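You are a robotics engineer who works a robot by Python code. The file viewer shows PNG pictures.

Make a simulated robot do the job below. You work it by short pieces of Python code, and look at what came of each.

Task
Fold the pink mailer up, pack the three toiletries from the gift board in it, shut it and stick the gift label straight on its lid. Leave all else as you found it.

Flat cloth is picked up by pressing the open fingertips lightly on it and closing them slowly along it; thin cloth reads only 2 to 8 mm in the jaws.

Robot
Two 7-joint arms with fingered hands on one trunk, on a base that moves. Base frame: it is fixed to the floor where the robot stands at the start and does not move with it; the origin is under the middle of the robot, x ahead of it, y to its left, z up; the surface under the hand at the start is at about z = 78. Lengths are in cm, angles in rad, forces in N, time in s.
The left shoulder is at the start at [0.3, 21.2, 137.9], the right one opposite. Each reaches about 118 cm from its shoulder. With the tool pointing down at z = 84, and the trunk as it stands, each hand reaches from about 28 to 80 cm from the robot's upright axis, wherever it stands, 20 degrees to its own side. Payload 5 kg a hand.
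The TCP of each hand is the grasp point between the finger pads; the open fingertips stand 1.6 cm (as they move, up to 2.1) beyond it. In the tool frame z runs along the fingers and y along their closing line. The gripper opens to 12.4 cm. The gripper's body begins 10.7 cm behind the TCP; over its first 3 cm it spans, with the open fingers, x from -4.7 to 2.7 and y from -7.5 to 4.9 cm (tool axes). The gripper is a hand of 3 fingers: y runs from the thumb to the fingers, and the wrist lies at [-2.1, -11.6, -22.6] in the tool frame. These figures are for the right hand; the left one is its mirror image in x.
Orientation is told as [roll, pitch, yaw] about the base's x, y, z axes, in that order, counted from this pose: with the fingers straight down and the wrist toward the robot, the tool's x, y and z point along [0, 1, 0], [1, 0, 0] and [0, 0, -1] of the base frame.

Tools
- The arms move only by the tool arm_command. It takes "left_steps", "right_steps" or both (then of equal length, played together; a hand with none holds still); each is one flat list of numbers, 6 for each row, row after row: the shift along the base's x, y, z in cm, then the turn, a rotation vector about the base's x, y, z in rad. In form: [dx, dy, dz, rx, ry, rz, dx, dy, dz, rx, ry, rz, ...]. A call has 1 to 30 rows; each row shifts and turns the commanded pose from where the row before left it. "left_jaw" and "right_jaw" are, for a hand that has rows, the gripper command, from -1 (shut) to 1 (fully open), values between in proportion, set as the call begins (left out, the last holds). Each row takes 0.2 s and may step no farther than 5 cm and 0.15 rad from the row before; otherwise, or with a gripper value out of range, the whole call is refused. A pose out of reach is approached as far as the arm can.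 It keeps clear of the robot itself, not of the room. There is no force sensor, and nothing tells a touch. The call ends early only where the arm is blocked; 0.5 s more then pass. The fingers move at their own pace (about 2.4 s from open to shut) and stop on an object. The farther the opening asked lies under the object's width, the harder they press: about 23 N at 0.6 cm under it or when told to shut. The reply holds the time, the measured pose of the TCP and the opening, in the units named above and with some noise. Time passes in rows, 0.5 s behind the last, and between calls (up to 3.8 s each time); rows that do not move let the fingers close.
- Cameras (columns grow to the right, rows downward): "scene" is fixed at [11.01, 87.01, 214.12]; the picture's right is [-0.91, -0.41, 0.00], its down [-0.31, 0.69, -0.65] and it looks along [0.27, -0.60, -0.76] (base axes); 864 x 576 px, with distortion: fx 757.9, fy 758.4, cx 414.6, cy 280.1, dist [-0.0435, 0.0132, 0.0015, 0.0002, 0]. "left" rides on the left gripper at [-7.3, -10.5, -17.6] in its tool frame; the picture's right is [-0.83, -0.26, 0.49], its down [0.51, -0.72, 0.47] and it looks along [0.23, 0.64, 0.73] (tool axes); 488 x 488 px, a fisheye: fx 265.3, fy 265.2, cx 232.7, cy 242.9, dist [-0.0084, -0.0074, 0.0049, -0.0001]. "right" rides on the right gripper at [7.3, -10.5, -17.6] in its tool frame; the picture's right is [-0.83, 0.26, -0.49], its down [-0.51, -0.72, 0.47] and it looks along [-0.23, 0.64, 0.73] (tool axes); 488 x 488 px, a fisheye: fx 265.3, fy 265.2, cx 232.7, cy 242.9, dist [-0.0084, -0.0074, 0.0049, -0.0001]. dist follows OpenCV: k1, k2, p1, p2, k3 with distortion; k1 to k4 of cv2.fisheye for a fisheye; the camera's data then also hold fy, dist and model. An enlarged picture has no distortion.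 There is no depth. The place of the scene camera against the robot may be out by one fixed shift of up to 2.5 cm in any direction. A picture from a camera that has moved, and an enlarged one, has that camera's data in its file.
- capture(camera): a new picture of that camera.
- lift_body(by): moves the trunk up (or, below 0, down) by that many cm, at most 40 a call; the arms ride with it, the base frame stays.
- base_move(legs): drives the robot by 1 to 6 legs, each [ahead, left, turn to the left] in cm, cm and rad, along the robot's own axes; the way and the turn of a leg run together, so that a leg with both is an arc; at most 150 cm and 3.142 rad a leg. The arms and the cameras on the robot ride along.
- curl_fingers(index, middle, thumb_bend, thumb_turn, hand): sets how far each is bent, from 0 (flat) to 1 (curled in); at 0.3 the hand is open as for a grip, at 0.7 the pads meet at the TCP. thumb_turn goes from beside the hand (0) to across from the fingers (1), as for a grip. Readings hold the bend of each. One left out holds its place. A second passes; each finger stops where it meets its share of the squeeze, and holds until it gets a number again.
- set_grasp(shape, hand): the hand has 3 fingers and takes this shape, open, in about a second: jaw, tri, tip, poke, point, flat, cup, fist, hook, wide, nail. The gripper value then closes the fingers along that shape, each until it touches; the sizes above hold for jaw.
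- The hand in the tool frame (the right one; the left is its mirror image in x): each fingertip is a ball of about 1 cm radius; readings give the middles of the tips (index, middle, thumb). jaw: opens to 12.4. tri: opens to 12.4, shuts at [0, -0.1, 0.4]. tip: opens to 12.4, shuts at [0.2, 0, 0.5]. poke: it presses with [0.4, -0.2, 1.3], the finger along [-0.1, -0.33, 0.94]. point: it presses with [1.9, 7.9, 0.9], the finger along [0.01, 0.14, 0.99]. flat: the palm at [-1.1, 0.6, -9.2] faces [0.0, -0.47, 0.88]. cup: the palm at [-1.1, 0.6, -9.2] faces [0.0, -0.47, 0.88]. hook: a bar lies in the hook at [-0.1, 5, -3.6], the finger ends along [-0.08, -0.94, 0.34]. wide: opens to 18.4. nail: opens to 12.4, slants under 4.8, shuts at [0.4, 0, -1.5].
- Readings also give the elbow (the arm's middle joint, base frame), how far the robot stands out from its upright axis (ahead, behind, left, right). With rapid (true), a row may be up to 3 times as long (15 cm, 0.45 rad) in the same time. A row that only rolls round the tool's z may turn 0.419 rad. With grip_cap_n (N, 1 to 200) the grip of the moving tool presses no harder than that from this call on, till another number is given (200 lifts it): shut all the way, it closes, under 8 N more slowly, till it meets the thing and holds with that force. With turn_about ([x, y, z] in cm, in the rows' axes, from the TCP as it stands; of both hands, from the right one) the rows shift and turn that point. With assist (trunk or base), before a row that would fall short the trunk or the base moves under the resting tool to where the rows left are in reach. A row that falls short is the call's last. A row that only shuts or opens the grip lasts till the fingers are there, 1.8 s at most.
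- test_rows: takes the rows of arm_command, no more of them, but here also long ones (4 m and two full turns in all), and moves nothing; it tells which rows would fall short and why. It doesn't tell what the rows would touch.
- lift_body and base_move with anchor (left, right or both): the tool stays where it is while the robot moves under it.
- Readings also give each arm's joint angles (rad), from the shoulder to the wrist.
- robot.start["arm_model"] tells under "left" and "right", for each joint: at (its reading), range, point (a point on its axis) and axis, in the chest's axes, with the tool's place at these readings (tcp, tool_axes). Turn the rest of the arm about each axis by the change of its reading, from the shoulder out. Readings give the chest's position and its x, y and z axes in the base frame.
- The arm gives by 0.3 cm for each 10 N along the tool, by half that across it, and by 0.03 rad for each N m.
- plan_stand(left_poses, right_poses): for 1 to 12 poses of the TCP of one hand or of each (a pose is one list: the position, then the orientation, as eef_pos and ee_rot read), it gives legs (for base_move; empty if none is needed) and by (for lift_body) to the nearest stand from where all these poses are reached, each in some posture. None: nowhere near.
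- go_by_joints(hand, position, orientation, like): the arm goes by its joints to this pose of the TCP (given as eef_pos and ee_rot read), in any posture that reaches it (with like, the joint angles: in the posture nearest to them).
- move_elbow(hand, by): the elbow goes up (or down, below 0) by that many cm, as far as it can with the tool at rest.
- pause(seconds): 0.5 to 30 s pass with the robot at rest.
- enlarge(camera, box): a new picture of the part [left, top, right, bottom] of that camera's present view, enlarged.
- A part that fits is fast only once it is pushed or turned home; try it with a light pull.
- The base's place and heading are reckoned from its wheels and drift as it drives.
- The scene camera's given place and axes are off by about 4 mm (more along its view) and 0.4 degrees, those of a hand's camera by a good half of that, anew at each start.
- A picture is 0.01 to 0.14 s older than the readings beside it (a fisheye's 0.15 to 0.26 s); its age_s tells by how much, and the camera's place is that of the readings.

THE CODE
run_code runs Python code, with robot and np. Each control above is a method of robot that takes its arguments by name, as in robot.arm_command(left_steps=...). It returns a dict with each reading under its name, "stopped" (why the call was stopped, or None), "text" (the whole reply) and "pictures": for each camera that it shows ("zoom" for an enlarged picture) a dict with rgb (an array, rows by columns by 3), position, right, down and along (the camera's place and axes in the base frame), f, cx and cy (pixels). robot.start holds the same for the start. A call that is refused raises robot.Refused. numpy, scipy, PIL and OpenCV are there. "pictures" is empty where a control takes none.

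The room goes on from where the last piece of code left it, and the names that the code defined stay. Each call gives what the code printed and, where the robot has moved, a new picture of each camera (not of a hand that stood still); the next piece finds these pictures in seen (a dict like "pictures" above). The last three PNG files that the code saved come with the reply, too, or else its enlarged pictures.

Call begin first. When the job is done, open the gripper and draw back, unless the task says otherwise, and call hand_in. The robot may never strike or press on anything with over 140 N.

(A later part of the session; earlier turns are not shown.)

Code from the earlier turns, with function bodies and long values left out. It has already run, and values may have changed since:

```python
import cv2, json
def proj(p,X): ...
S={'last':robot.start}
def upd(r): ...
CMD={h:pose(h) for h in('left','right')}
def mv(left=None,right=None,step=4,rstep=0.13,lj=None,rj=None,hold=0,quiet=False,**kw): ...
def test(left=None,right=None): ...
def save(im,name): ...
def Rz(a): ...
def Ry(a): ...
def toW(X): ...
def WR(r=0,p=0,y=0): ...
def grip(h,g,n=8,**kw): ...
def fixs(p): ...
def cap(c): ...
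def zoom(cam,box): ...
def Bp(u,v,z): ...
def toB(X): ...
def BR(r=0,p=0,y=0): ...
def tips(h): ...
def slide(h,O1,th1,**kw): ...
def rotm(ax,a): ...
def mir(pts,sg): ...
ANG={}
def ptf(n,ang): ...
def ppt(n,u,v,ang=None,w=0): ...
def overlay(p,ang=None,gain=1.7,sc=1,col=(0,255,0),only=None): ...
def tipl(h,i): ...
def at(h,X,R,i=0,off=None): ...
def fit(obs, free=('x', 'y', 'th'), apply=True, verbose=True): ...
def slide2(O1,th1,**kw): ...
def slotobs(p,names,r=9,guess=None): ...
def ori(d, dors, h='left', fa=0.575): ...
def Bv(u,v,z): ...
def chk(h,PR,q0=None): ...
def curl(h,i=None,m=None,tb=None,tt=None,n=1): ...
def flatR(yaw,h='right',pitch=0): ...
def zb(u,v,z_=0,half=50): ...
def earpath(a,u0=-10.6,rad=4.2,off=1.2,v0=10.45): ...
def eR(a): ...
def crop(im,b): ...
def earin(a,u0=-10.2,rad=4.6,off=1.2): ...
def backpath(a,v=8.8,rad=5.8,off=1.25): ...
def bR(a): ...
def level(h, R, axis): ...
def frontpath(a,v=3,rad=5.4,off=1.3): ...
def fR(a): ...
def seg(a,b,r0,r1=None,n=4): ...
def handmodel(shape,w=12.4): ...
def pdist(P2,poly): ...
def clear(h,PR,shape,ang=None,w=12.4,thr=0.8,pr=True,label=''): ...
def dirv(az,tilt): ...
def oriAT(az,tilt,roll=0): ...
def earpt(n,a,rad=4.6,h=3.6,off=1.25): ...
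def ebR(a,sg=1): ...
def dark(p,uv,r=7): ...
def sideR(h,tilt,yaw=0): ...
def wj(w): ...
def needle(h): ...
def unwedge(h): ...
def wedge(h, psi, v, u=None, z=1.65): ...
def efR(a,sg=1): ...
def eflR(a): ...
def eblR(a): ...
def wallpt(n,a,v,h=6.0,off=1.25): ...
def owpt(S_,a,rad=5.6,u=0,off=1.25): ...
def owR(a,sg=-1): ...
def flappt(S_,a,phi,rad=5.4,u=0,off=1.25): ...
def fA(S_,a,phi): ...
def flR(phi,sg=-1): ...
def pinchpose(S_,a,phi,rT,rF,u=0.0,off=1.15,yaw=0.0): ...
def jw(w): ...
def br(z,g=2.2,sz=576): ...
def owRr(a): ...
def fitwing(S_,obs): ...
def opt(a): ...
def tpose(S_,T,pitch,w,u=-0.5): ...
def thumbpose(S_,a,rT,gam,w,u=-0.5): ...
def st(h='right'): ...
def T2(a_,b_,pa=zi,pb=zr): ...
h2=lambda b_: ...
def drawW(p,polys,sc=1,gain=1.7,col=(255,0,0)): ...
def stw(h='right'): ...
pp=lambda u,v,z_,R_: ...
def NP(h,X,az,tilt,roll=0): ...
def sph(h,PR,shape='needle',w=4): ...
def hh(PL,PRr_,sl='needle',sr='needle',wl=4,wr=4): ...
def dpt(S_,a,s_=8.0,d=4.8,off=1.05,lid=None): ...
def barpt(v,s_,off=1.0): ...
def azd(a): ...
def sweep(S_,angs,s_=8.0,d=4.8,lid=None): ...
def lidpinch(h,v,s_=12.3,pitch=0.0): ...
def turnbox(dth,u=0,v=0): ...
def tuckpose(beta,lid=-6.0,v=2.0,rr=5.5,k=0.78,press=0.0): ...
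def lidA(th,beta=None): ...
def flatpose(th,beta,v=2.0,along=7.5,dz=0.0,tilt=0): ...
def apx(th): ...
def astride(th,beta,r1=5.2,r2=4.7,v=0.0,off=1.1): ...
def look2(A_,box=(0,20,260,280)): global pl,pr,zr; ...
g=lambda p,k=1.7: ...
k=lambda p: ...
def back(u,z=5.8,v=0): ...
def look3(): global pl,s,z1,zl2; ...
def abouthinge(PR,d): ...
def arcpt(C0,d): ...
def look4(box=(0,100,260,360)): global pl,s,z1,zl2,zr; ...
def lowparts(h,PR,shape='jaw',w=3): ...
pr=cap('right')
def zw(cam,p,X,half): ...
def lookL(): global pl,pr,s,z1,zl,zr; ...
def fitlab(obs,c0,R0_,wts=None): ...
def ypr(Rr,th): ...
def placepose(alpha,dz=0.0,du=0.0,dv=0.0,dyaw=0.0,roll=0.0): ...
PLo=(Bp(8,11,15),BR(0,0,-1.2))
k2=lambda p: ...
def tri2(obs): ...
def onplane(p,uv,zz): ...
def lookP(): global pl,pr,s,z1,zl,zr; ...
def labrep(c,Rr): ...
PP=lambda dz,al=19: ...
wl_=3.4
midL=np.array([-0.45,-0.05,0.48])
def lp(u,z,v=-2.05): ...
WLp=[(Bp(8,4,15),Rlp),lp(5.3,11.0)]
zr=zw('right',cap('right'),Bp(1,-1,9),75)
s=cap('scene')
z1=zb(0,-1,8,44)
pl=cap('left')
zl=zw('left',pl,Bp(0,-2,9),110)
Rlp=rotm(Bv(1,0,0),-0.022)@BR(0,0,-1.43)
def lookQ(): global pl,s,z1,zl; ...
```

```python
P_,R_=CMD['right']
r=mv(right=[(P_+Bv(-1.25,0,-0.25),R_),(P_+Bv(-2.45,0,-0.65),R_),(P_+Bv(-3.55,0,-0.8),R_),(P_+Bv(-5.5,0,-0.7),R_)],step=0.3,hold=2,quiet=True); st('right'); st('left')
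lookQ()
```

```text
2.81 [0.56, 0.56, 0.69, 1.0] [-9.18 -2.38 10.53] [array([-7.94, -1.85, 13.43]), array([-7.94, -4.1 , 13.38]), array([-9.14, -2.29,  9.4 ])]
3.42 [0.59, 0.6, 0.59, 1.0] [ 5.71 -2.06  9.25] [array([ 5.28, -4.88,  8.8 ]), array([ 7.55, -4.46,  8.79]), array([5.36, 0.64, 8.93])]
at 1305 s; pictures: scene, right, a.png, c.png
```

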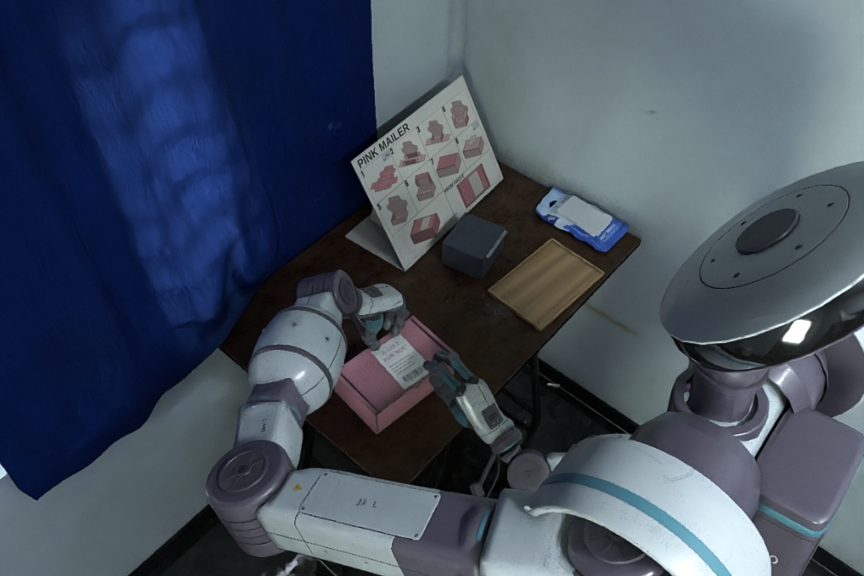

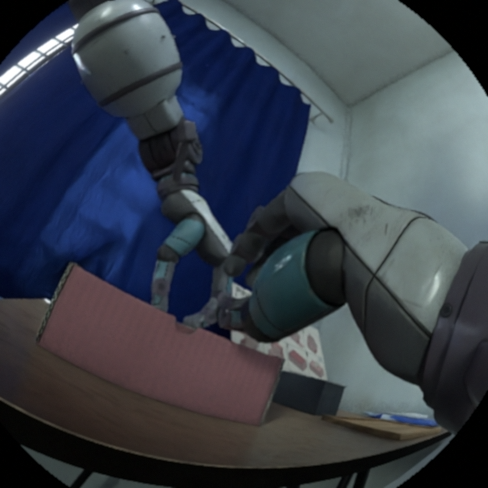

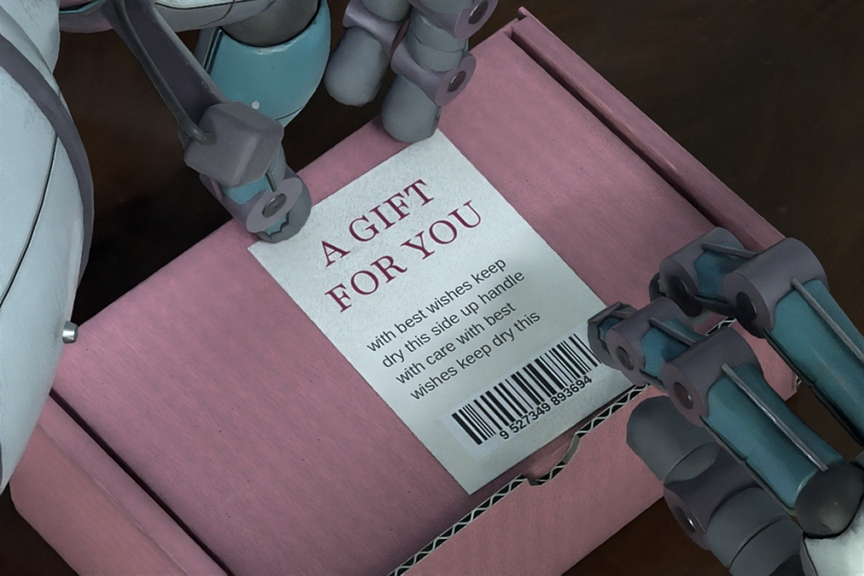

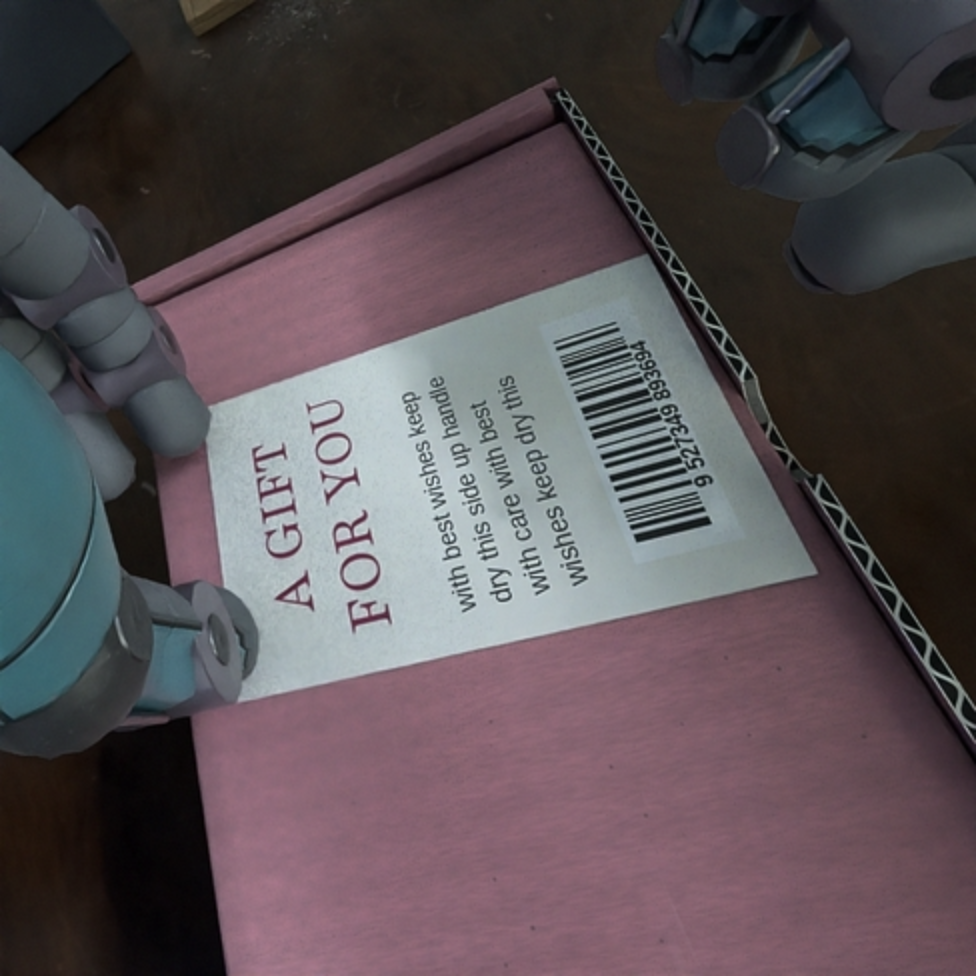

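```python
def onlid(p,uv,dz=0.0):
    zz=85.5
    for _ in range(4):
        X=onplane(p,uv,zz); u=toB(X)[0]; zz=78+7.75+dz-(6.3-u)*0.04
    return toB(X).round(2)
for n,q in (('FL',(248,247)),('NL',(470,494)),('FR',(439,128)),('rimBR',(522,8)),('notchL',(526,477))): print('scene',n,onlid(z1,q))
for n,q in (('NL',(818,574)),('NR',(648,254)),('FR',(208,406)),('Ledge',(240,701)),('lidFR',(566,122)),('lidFL',(975,765)),('hinge1',(156,460)),('hinge2',(226,970))): print('left',n,onlid(zl,k2(q)))
```

```text
scene FL [5.43 2.04 7.72]
scene NL [-5.93  2.71  7.26]
scene FR [ 4.93 -5.56  7.7 ]
scene rimBR [  6.77 -10.8    7.77]
scene notchL [-6.61  1.02  7.23]
left NL [-5.98  2.57  7.26]
left NR [-6.47 -5.1   7.24]
left FR [ 4.78 -5.75  7.69]
left Ledge [5.36 1.87 7.71]
left lidFR [-6.52 -9.88  7.24]
left lidFL [-6.46  5.87  7.24]
left hinge1 [ 6.53 -4.75  7.76]
left hinge2 [6.61 6.57 7.76]
at 1305 s; pictures: none, as the robot has not moved
```

```python
r=mv(left=[lp(5.15,9.6)],step=0.3,quiet=True)
r=mv(left=[lp(5.5,13),PLo],step=2,lj=jw(2),quiet=True)
P_,R_=CMD['right']
Rd=BR(0,0,0.25)
Wd=[(P_+Bv(0,0,7),R_),(Bp(-6,-8,19),BR(0,-0.5,0.25)),(Bp(-2,-14,16),Rd)]
print(test(right=Wd)['text'].split('\n')[0])
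r=mv(right=Wd,step=2.5,rj=jw(4.5),hold=2,quiet=True,grip_cap_n=200); st('right'); print(S['last']['right_fingertips'])
s=cap('scene'); z1=zb(0,-1,8,44); pl=cap('left'); zl=zoom('left',(255,130,435,310))
save(g(z1,1.4),'a.png'); save(cv2.resize(g(zl,1.3),None,fx=2,fy=2),'c.png')
```

```text
right hand would fall short: row 3 (row 3: joint 5 at its end (1 is at the shoulder); short by 7.8 cm and 0.489 rad; another posture of the arm reaches the last pose; with assist the robot looks for a place from which the rows are in reach)
right fingertips at the last pose, as now bent (base frame): [[47.4, -3.7, 93.8], [47.2, -6.1, 93.8], [43.2, -3.7, 94.0]]
right hand would fall short: row 3 (row 3: joint 5 at its end (1 is at the shoulder); short by 7.8 cm and 0.489 rad; another posture of the arm reaches the last pose; with assist the robot looks for a place from which the rows are in reach)
  NOTE ['right hand out of reach, approached as far as the arm can: row 11 (row 11: joint 5 at its end (1 is at the shoulder); short by 1.7 cm and 0.105 rad)']
  right [42.95  3.08 97.13] [-0.006, -0.513, -0.17] w 4.43 err [0. 0. 0.] q [ 0.49  1.02 -1.    2.39  2.85  1.13 -1.82]
4.43 [0.55, 0.55, 0.56, 1.0] [-6.16 -8.27 19.13] [array([-3.42, -6.76, 20.29]), array([-2.69, -9.08, 20.28]), array([-8.8 , -8.88, 17.16])]
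[[0.8, 3.2, 0.47], [-1.62, 3.32, 0.56], [0.06, -3.33, 0.39]]
at 1312 s; pictures: scene, right, left, a.png, c.png
```

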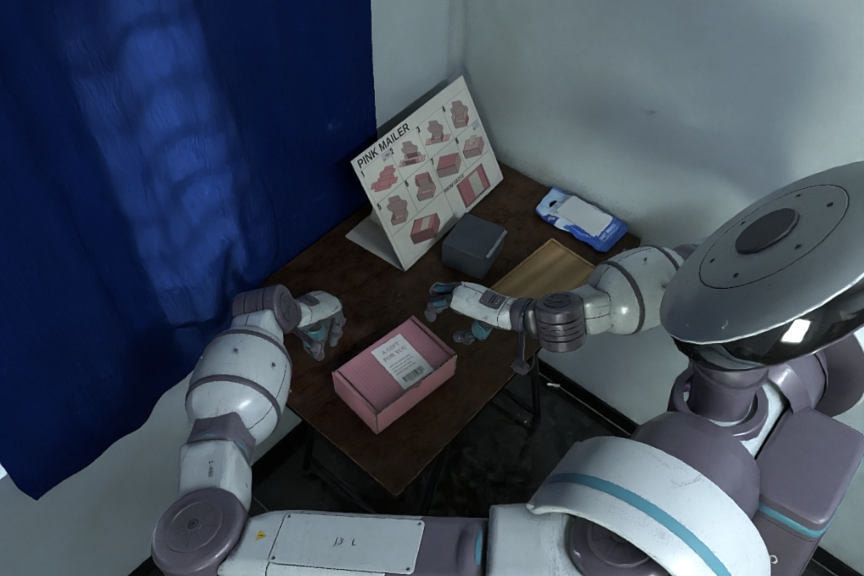

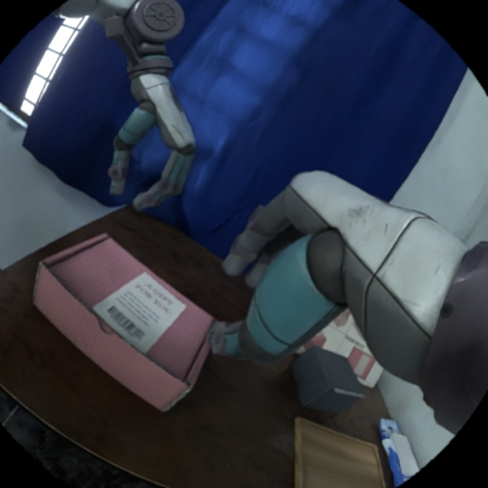

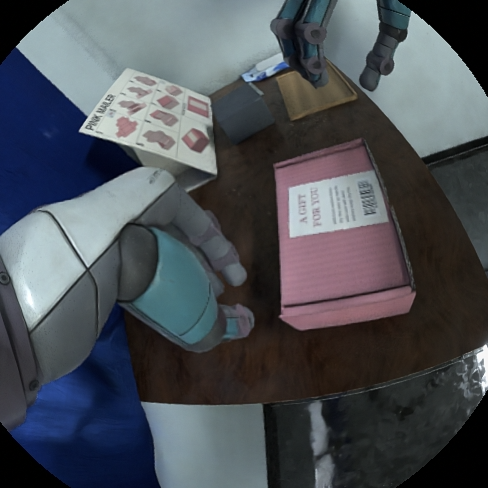

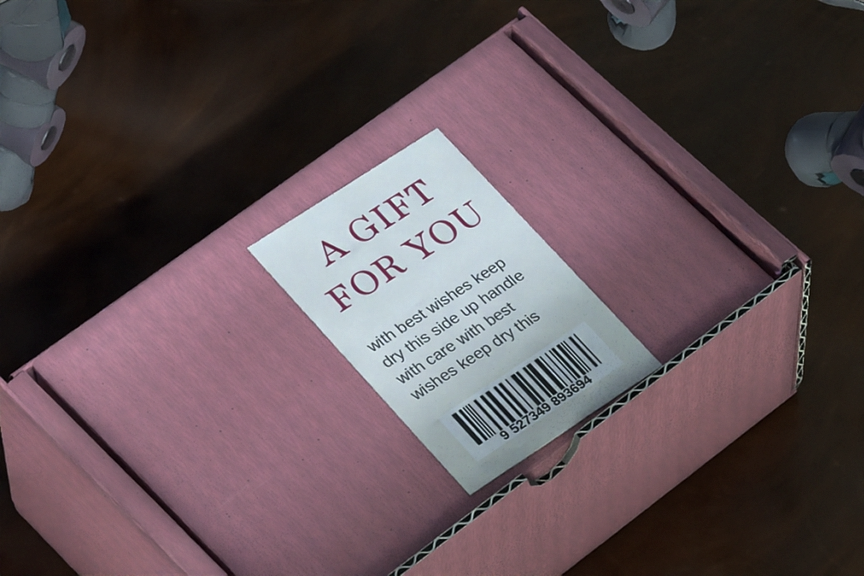

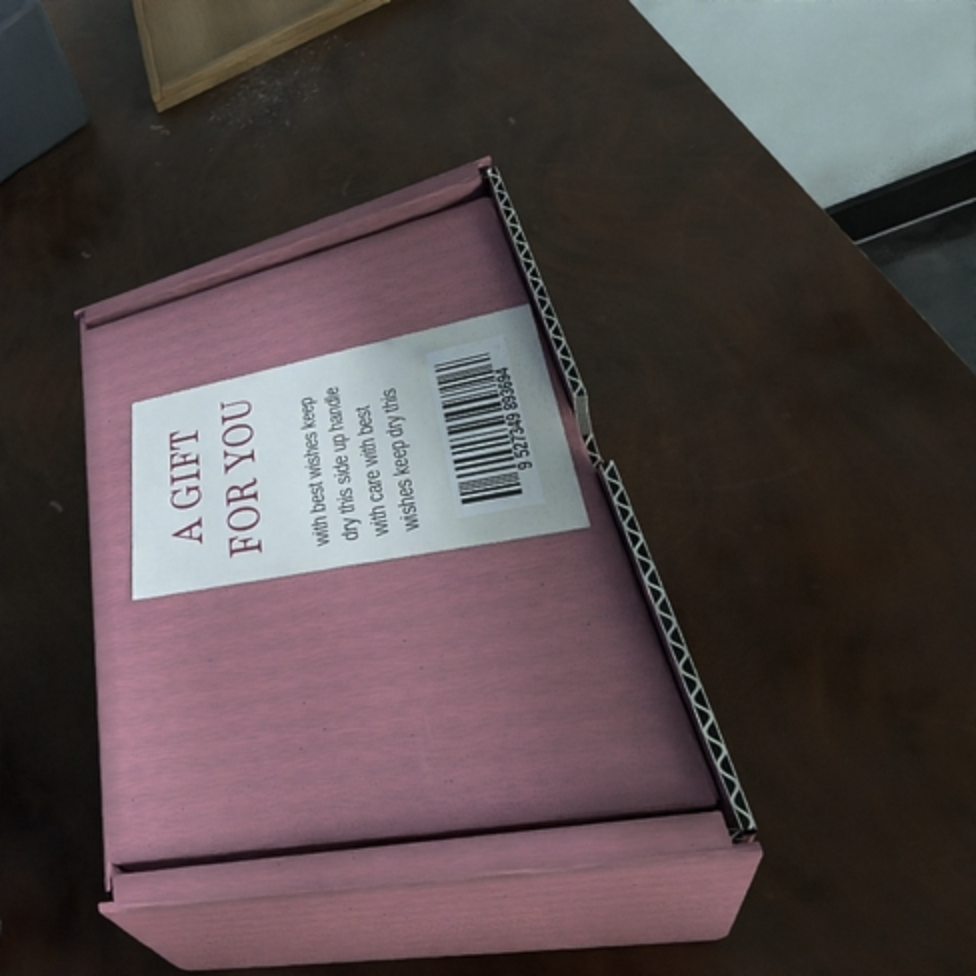

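```python
Rld=rotm(Bv(0,1,0),-0.045)@rotm(Bv(1,0,0),-0.033)@BR(0,0,-1.43)
Cl=np.array([-0.54,-1.53])
def ldp(z,f=0.0):
    Rr=Rz(np.radians(3.5)*f); c=Bp(Cl[0]+0.55*f,Cl[1]-0.5*f,z+0.022*f)
    return (c+Rr@(Bv(-0.8,0,0)-Rld@midL),Rr@Rld)
print(hh(ldp(9),CMD['right'],'jaw','jaw',3.4,4.5), hh(ldp(13),CMD['right'],'jaw','jaw',3.4,4.5))
r=mv(right=(CMD['right'][0]+Bv(-3,-3,0),CMD['right'][1]),quiet=True); print(r['bad'],hh(ldp(9),CMD['right'],'jaw','jaw',3.4,4.5))
r=mv(left=[ldp(12),ldp(9.2)],step=1.5,lj=jw(3.4),hold=2,quiet=True)
T_=[]
for i in range(4):
    r=upd(robot.pause(seconds=0.5)); T_.append([toB(t) for t in tips('left')])
print(np.mean(T_,0).round(2))
def lookR():
    global s,z1,pl,zl,pr,zr
    s=cap('scene'); z1=zb(0,-1,8,44); pr=cap('right'); zr=zw('right',pr,Bp(0,-2,8),70)
    save(g(z1,1.4),'a.png'); save(cv2.resize(g(zr,1.5),None,fx=2,fy=2),'b.png')
lookR()
```

```text
(0.4, 'index', 'index') (0.1, 'index', 'index')
False (4.3, 'index', 'index')
[[-1.19 -4.11  9.04]
 [ 1.1  -3.85  9.22]
 [-1.12  1.34  9.02]]
at 1318 s; pictures: scene, right, left, a.png, b.png
```

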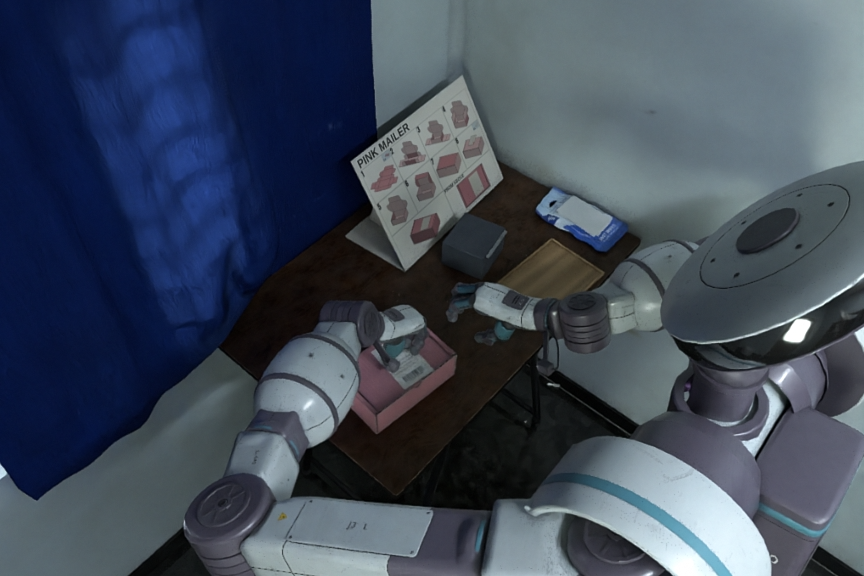

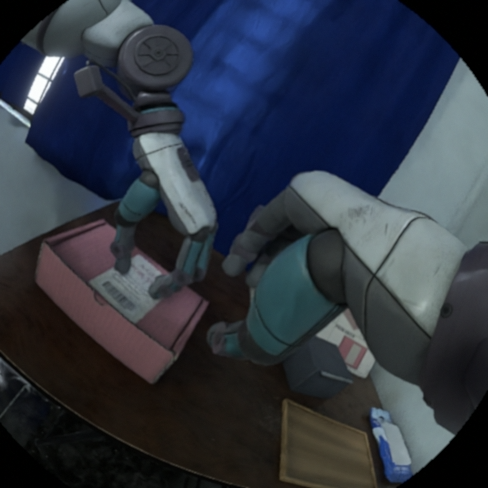

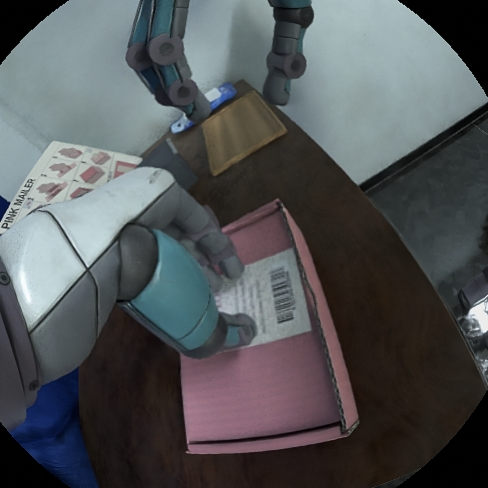

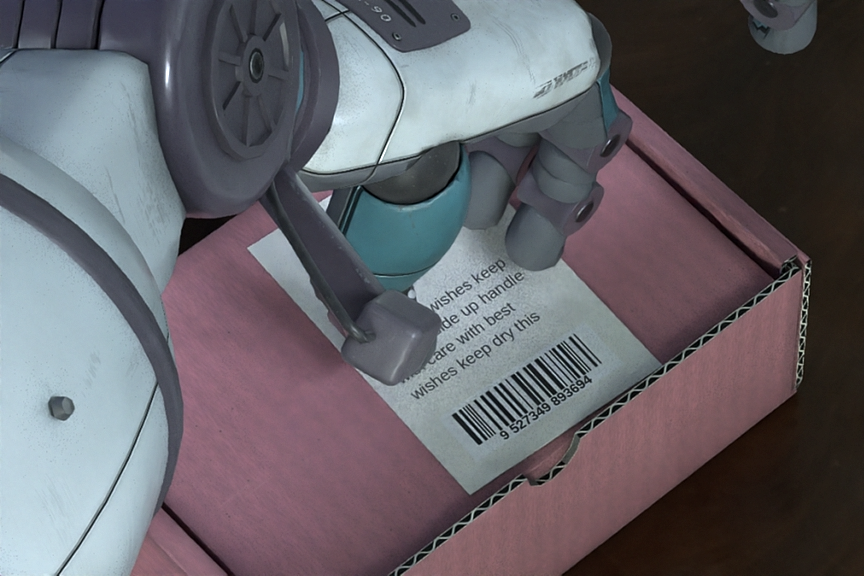

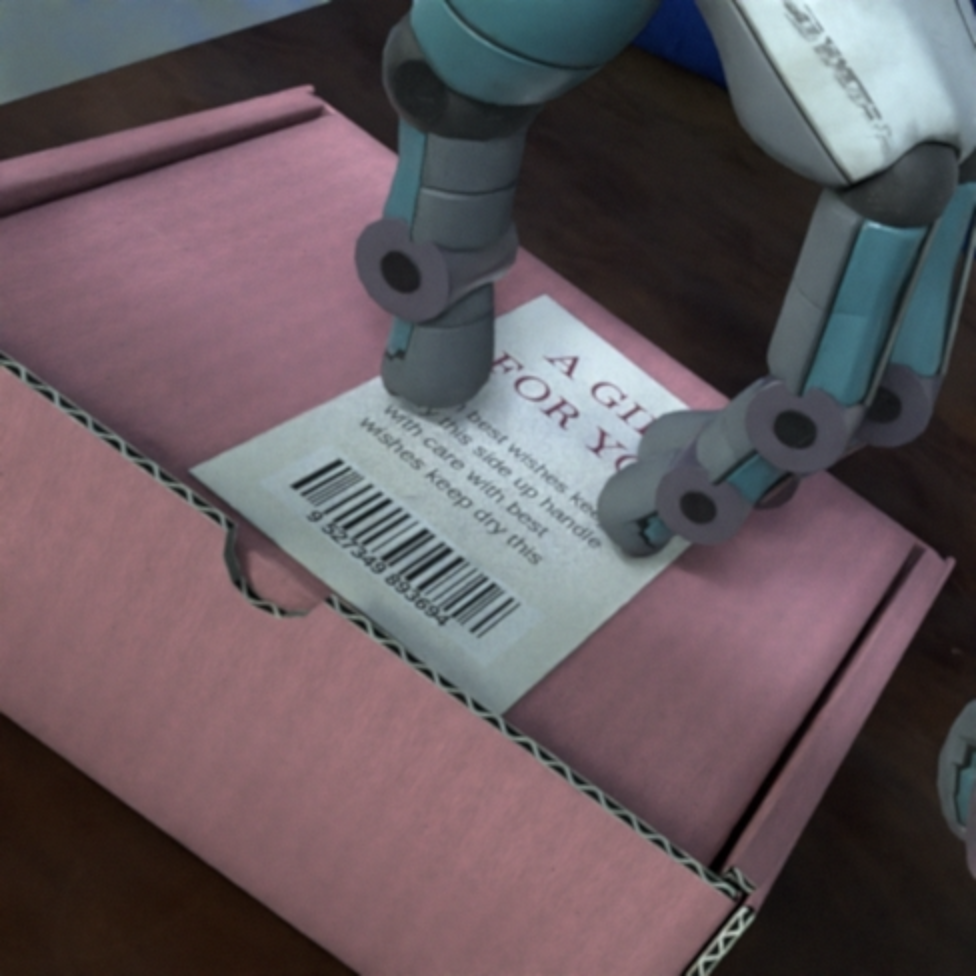

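```python
ref=z1['rgb'].copy(); BX=None
a_,b_=proj(s,Bp(0,-1,8))[0]; ZBOX=[a_-66,b_-44,a_+66,b_+44]
def shifts():
    im=zoom('scene',ZBOX)['rgb']; out={}
    for n,(x,y,h) in {'NL':(468,480,16),'bar':(520,400,40),'FL':(250,248,10),'box':(785,270,26),'notch':(550,470,20)}.items():
        T=cv2.cvtColor(ref[y-h:y+h,x-h:x+h],cv2.COLOR_RGB2GRAY); m=36
        I=cv2.cvtColor(im[max(y-h-m,0):y+h+m,x-h-m:x+h+m],cv2.COLOR_RGB2GRAY)
        M=cv2.matchTemplate(I,T,cv2.TM_CCOEFF_NORMED); j,i=np.unravel_index(M.argmax(),M.shape); out[n]=(int(i-m),int(j-m),round(float(M.max()),2))
    return out
print(shifts())
for zc in (8.78,8.68,8.58,8.48):
    r=mv(left=[ldp(9.1),ldp(zc)],step=0.2,hold=1,quiet=True); t0=[toB(t).round(2)[2] for t in tips('left')]
    r=mv(left=[ldp(zc,f) for f in (0.25,0.5,0.75,1.0)],step=0.3,hold=1,quiet=True); t1=[toB(t).round(2) for t in tips('left')]
    sh=shifts(); print(zc,t0,t1,sh)
    r=mv(left=[ldp(9.2,1.0)],step=0.2,quiet=True)
    if max(abs(sh['bar'][0]),abs(sh['bar'][1]))>=3: break
lookR()
```

```text
{'NL': (0, 0, 1.0), 'bar': (0, 0, 1.0), 'FL': (0, 0, 1.0), 'box': (0, 0, 1.0), 'notch': (0, 0, 1.0)}
8.78 [np.float64(8.64), np.float64(8.82), np.float64(8.62)] [array([-0.44, -4.94,  8.76]), array([ 1.83, -4.55,  8.93]), array([-0.67,  0.49,  8.76])] {'NL': (0, 0, 1.0), 'bar': (0, 0, 1.0), 'FL': (0, 0, 0.99), 'box': (0, 0, 1.0), 'notch': (0, 0, 1.0)}
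8.68 [np.float64(8.69), np.float64(8.87), np.float64(8.69)] [array([-0.49, -4.74,  8.53]), array([ 1.78, -4.36,  8.7 ]), array([-0.7 ,  0.68,  8.57])] {'NL': (0, 0, 1.0), 'bar': (0, 0, 1.0), 'FL': (0, 0, 0.99), 'box': (0, 0, 0.99), 'notch': (0, 0, 1.0)}
8.58 [np.float64(8.74), np.float64(8.92), np.float64(8.76)] [array([-0.55, -4.64,  8.7 ]), array([ 1.72, -4.26,  8.88]), array([-0.82,  0.93,  8.75])] {'NL': (0, 0, 1.0), 'bar': (0, 0, 1.0), 'FL': (0, 0, 0.99), 'box': (0, 0, 1.0), 'notch': (0, 0, 1.0)}
8.48 [np.float64(8.79), np.float64(8.98), np.float64(8.76)] [array([-0.52, -4.67,  8.58]), array([ 1.74, -4.29,  8.76]), array([-0.83,  0.81,  8.62])] {'NL': (0, 0, 0.99), 'bar': (0, 0, 1.0), 'FL': (0, 0, 0.99), 'box': (0, 0, 0.99), 'notch': (0, 0, 1.0)}
at 1334 s; pictures: scene, left, a.png, b.png
```

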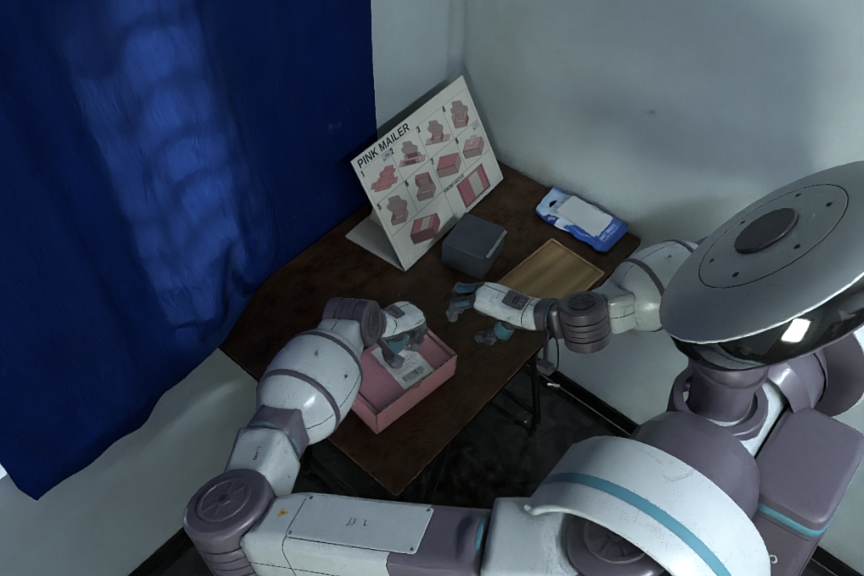

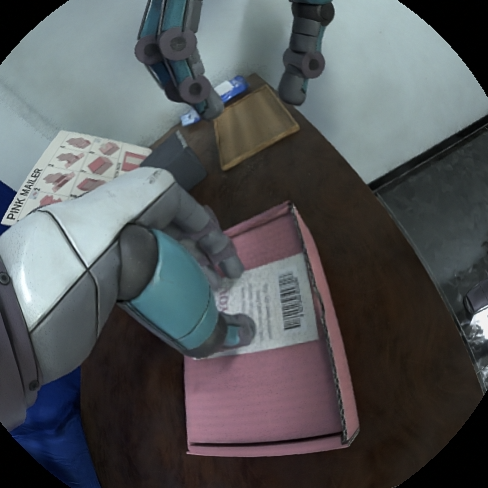

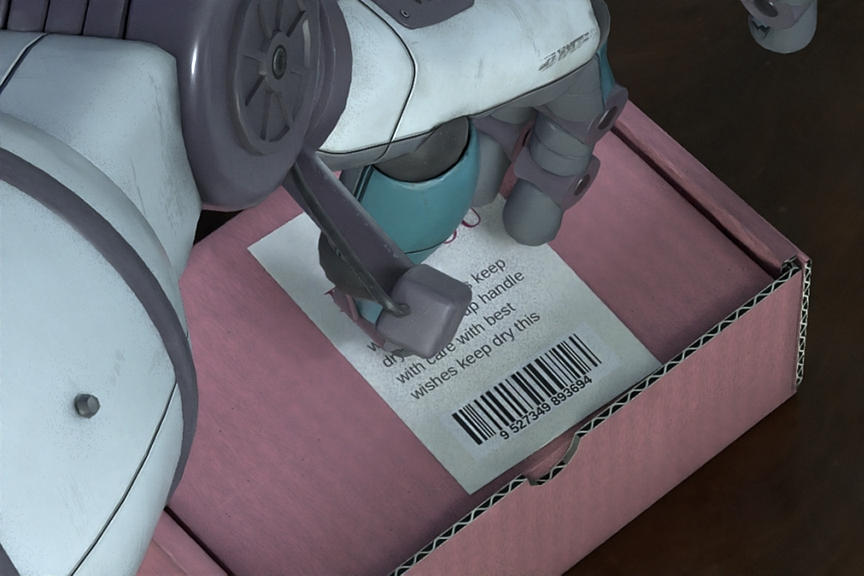

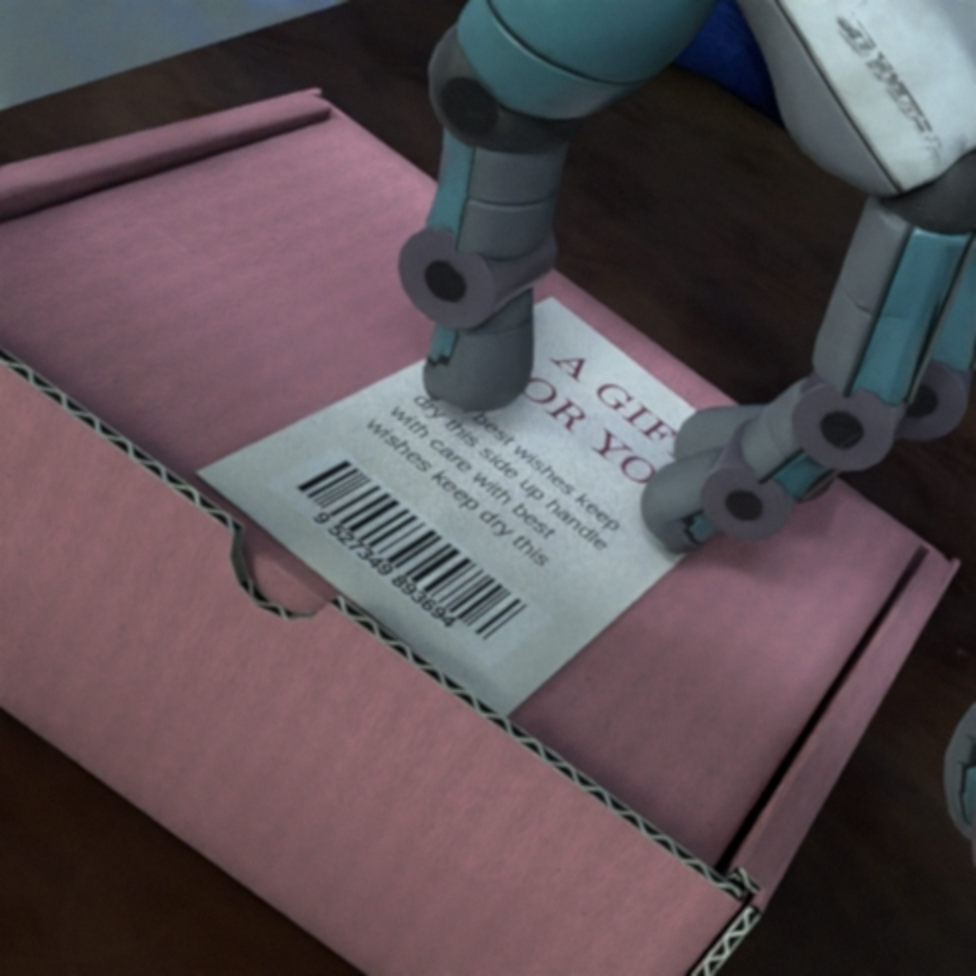

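```python
r=mv(left=[ldp(14,1.0),(Bp(-4,6,20),BR(0,-0.4,-0.6)),(Bp(-10,4,20),oriAT(0,28,0))],step=2.5,quiet=True); print(r['bad'],hh(CMD['left'],CMD['right'],'flat','jaw',3.4,4.5))
r=upd(robot.set_grasp(shape='flat',hand='left')); r=upd(robot.pause(seconds=1.5))
fi,fm=tipl('left',0),tipl('left',1); print(fi,fm,tipl('left',2))
from scipy.optimize import brentq
def Rfl(az=0,tilt=28):
    ro=brentq(lambda ro:(oriAT(az,tilt,ro)@(fi-fm))[2]-0.04*((oriAT(az,tilt,ro)@(fi-fm))@Bv(1,0,0)),-40,40); return oriAT(az,tilt,ro),ro
Rf,ro=Rfl(); print(ro); fmid=(fi+fm)/2
def fdp(z,du=0,dv=0,dy=0,c=Cl):
    Rr=Rz(np.radians(dy))@Rf; return (Bp(c[0]+du,c[1]+dv,z+0.04*(c[0]+du+0.54))-Rr@fmid,Rr)
clear('left',fdp(8.6),'flat',ANG,thr=1.5); print(hh(fdp(8.6),CMD['right'],'flat','jaw',3.4,4.5),hh(fdp(13),CMD['right'],'flat','jaw',3.4,4.5))
print(test(left=[fdp(13),fdp(8.6)])['text'].split('\n')[0])
```

```text
False (6.9, 'thumb', 'palm')
[-1.61 11.89 -3.04] [ 1.47 13.1  -2.37] [-5.15  6.9  -5.79]
13.381212590167296
 [('index', 'lid', 0.09), ('middle', 'lid', 0.15), ('thumb', 'F', 1.42)]
(2.0, 'wrist', 'cam') (1.6, 'wrist', 'cam')
every row is in reach
left fingertips at the last pose, as now bent (base frame): [[49.5, 5.9, 86.5], [52.2, 8.0, 86.6], [43.0, 5.1, 88.1]]
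every row is in reach
at 1340 s; pictures: scene, left
```

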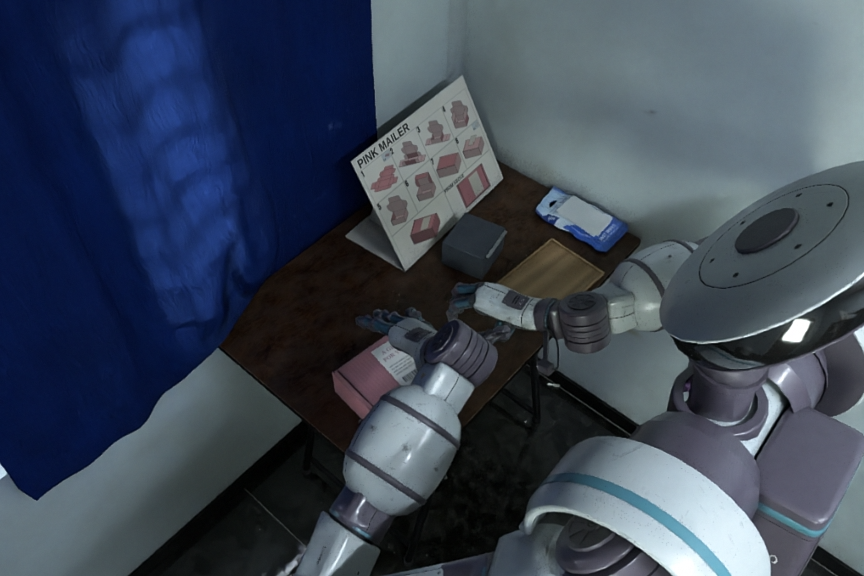

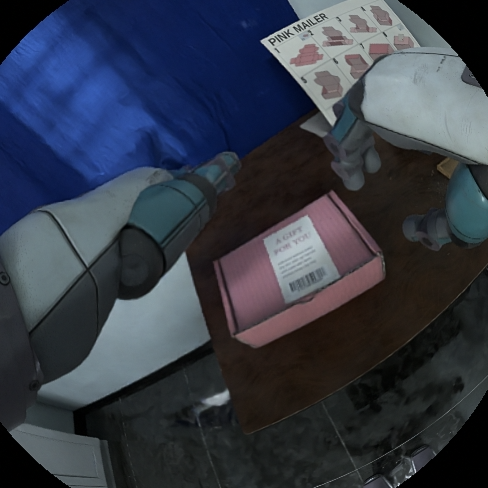

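```python
PRa=(Bp(-2,-25,20),BR(0,-0.4,0.5))
t_=test(right=[PRa]); 
if 'every row' in t_['text']:
    r=mv(right=PRa,step=2.5,quiet=True)
print(S['last']['right_joint angles'],toW(np.array(S['last']['right_elbow'])),hh(fdp(8.6),CMD['right'],'flat','jaw',3.4,4.5))
```

```text
every row is in reach
right fingertips at the last pose, as now bent (base frame): [[43.2, -12.8, 98.8], [43.4, -15.2, 98.8], [37.2, -14.1, 96.4]]
[2.014, 1.447, -2.515, 2.206, 2.868, 0.41, -1.433] [ -0.19 -53.82 137.33] (18.6, 'cam', 'cam')
at 1343 s; pictures: scene, right
```

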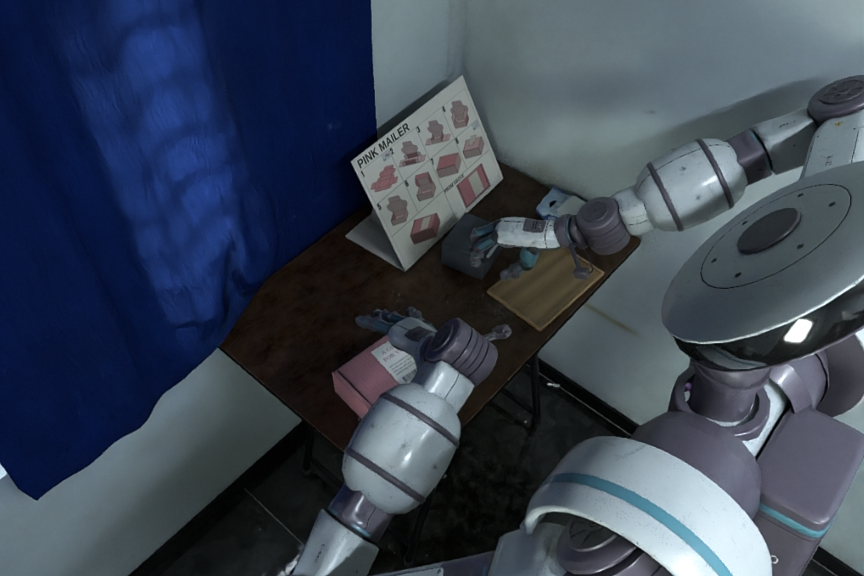

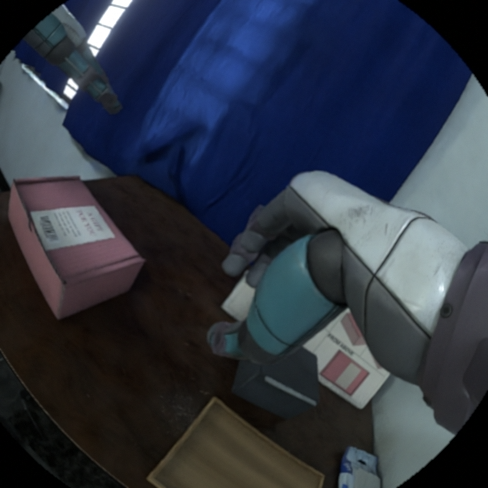

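```python
r=mv(left=[fdp(14),fdp(9.4)],step=1.5,hold=1,quiet=True); st('left')
def shifts2(im,P):
    out={}
    for n,(x,y,h) in P.items():
        T=cv2.cvtColor(ref[y-h:y+h,x-h:x+h],cv2.COLOR_RGB2GRAY); m=36; x0=max(x-h-m,0); y0=max(y-h-m,0)
        I=cv2.cvtColor(im[y0:y+h+m,x0:x+h+m],cv2.COLOR_RGB2GRAY)
        M=cv2.matchTemplate(I,T,cv2.TM_CCOEFF_NORMED); j,i=np.unravel_index(M.argmax(),M.shape); out[n]=(int(i+x0-(x-h)),int(j+y0-(y-h)),round(float(M.max()),2))
    return out
PT={'FL':(250,248,10),'boxBL':(22,380,18),'boxBR':(520,24,18),'boxFR':(785,270,26)}
for zc in (8.6,8.4,8.2):
    r=mv(left=[fdp(9.2),fdp(zc)],step=0.2,hold=1,quiet=True); t0=[float(toB(t).round(2)[2]) for t in tips('left')]
    r=mv(left=[fdp(zc,0.6*f,-0.5*f,4*f) for f in (0.25,0.5,0.75,1.0)],step=0.3,hold=1,quiet=True); t1=[toB(t).round(2) for t in tips('left')][:2]
    z1=zoom('scene',ZBOX); sh=shifts2(z1['rgb'],PT); print(zc,t0,t1,sh)
    r=mv(left=[fdp(9.3,0.6,-0.5,4)],step=0.2,quiet=True)
    if max(abs(sh['FL'][0]),abs(sh['FL'][1]))>=3: break
z1=zoom('scene',ZBOX); print(shifts2(z1['rgb'],PT))
lookR()
```

```text
0.0 [0.0, 0.0, 0.32, 0.0] [-12.53   0.63   5.79] [array([-1.27, -3.07,  9.34]), array([ 0.34, -0.1 ,  9.41]), array([-6.87, -6.39, 10.92])]
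8.6 [8.43, 8.48, 10.02] [array([-0.52, -3.57,  8.43]), array([ 0.89, -0.5 ,  8.48])] {'FL': (0, 0, 0.99), 'boxBL': (7, 10, 0.47), 'boxBR': (-34, 15, 0.71), 'boxFR': (0, 0, 0.67)}
8.4 [8.22, 8.39, 9.9] [array([-0.57, -3.72,  8.49]), array([ 0.75, -0.64,  8.49])] {'FL': (0, 0, 0.99), 'boxBL': (7, 10, 0.47), 'boxBR': (-33, 14, 0.71), 'boxFR': (0, 0, 0.7)}
8.2 [8.3, 8.22, 9.62] [array([-0.61, -3.79,  8.09]), array([ 0.88, -0.63,  8.29])] {'FL': (0, 0, 0.99), 'boxBL': (7, 10, 0.46), 'boxBR': (-34, 15, 0.71), 'boxFR': (0, 0, 0.72)}
{'FL': (0, 0, 0.99), 'boxBL': (7, 10, 0.46), 'boxBR': (-34, 15, 0.71), 'boxFR': (-27, -24, 0.31)}
at 1363 s; pictures: scene, left, a.png, b.png
```

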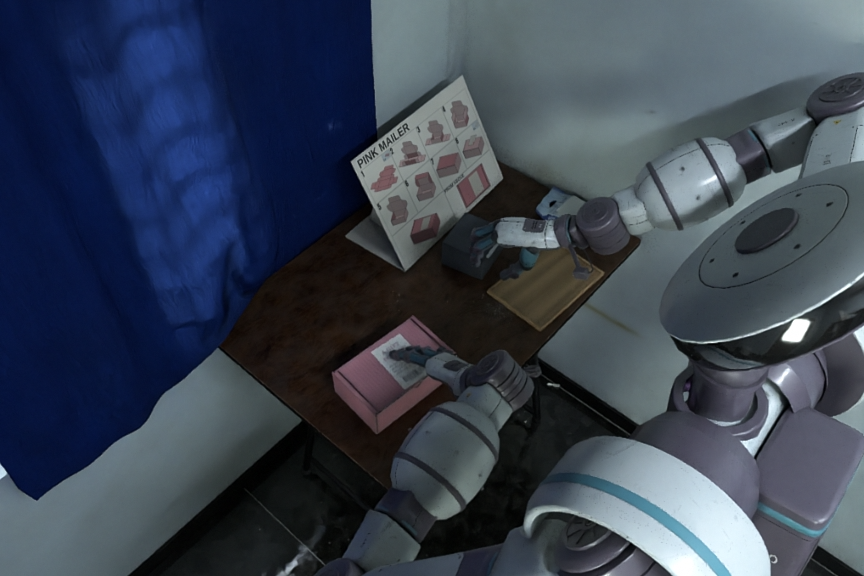

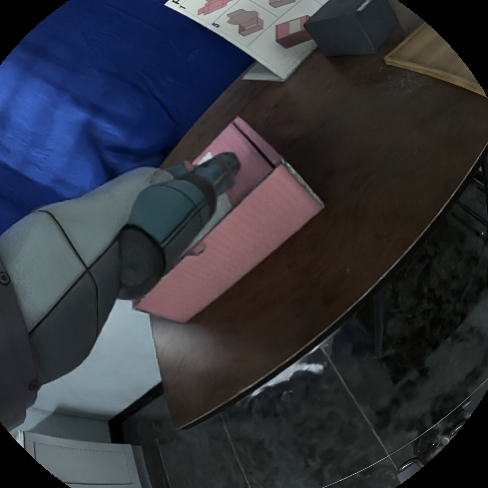

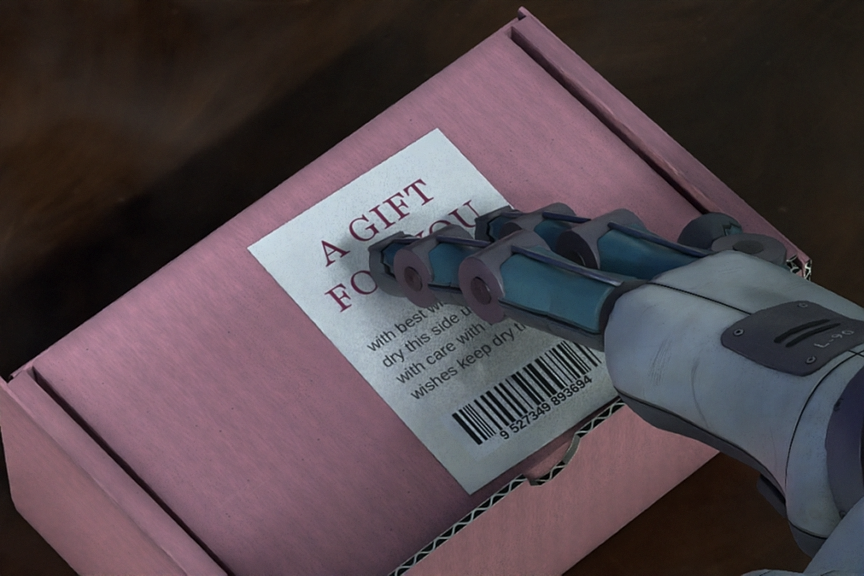

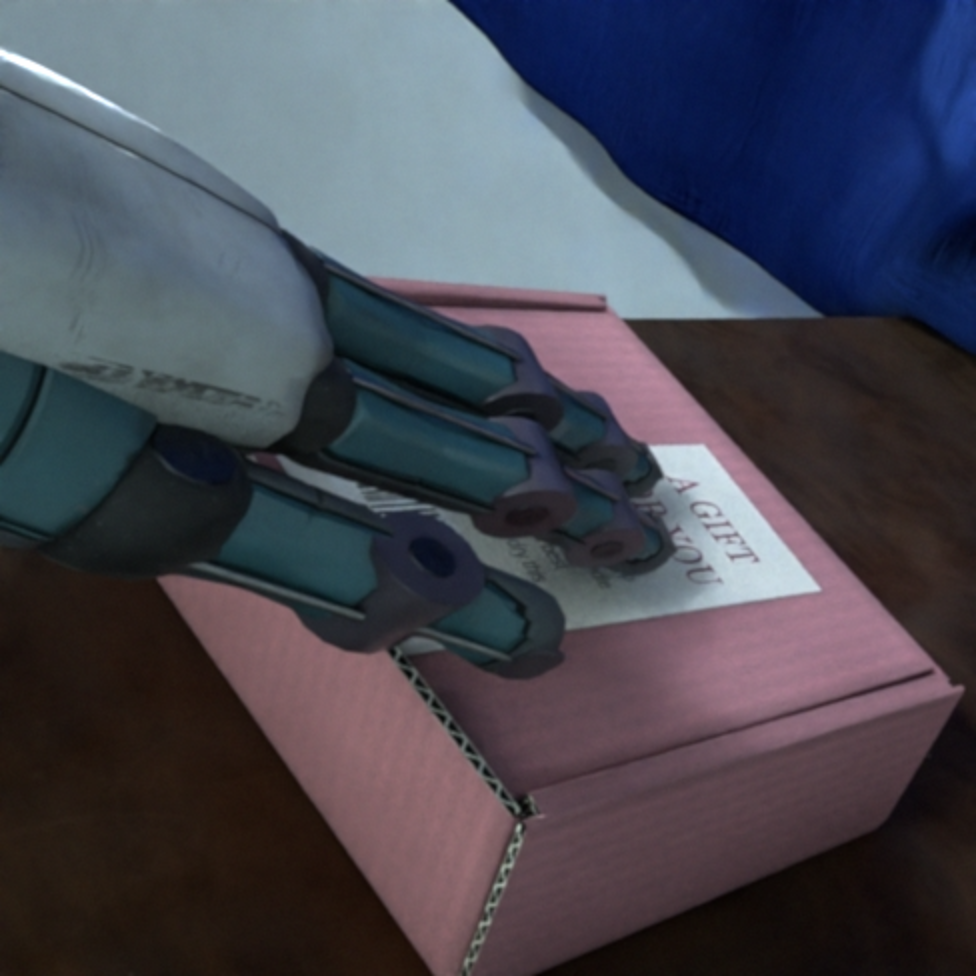

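```python
ref=z1['rgb'].copy()
PT={'FL':(250,248,10),'FR':(438,132,12),'NL':(468,482,14),'boxBL':(22,380,18),'boxBR':(520,24,18),'notch':(545,475,14)}
for zc in (7.85,7.4):
    r=mv(left=[fdp(9.2),fdp(zc)],step=0.3,hold=1,quiet=True); t0=[float(toB(t).round(2)[2]) for t in tips('left')]
    r=mv(left=[fdp(zc,0.7*f,-0.6*f,4*f) for f in (0.25,0.5,0.75,1.0)],step=0.3,hold=1,quiet=True); t1=[toB(t).round(2) for t in tips('left')][:2]
    r=mv(left=[fdp(9.3,0.7,-0.6,4)],step=0.3,quiet=True)
    z1=zoom('scene',ZBOX); sh=shifts2(z1['rgb'],PT); print(zc,t0,t1,sh)
    if max(abs(sh['FL'][0]),abs(sh['FL'][1]))>=3: break
lookR()
```

```text
7.85 [8.19, 8.16, 9.55] [array([-0.64, -3.71,  8.28]), array([ 0.65, -0.48,  8.2 ])] {'FL': (0, -2, 0.97), 'FR': (0, -2, 0.98), 'NL': (0, -2, 0.98), 'boxBL': (0, -2, 0.99), 'boxBR': (0, -2, 0.97), 'notch': (0, -3, 0.93)}
7.4 [8.03, 8.2, 9.32] [array([-0.38, -3.82,  8.09]), array([ 0.86, -0.39,  8.1 ])] {'FL': (-6, -10, 0.98), 'FR': (-7, -10, 0.99), 'NL': (-7, -11, 0.98), 'boxBL': (-4, -10, 0.75), 'boxBR': (-3, -6, 0.64), 'notch': (0, -4, 0.56)}
at 1377 s; pictures: scene, left, a.png, b.png
```

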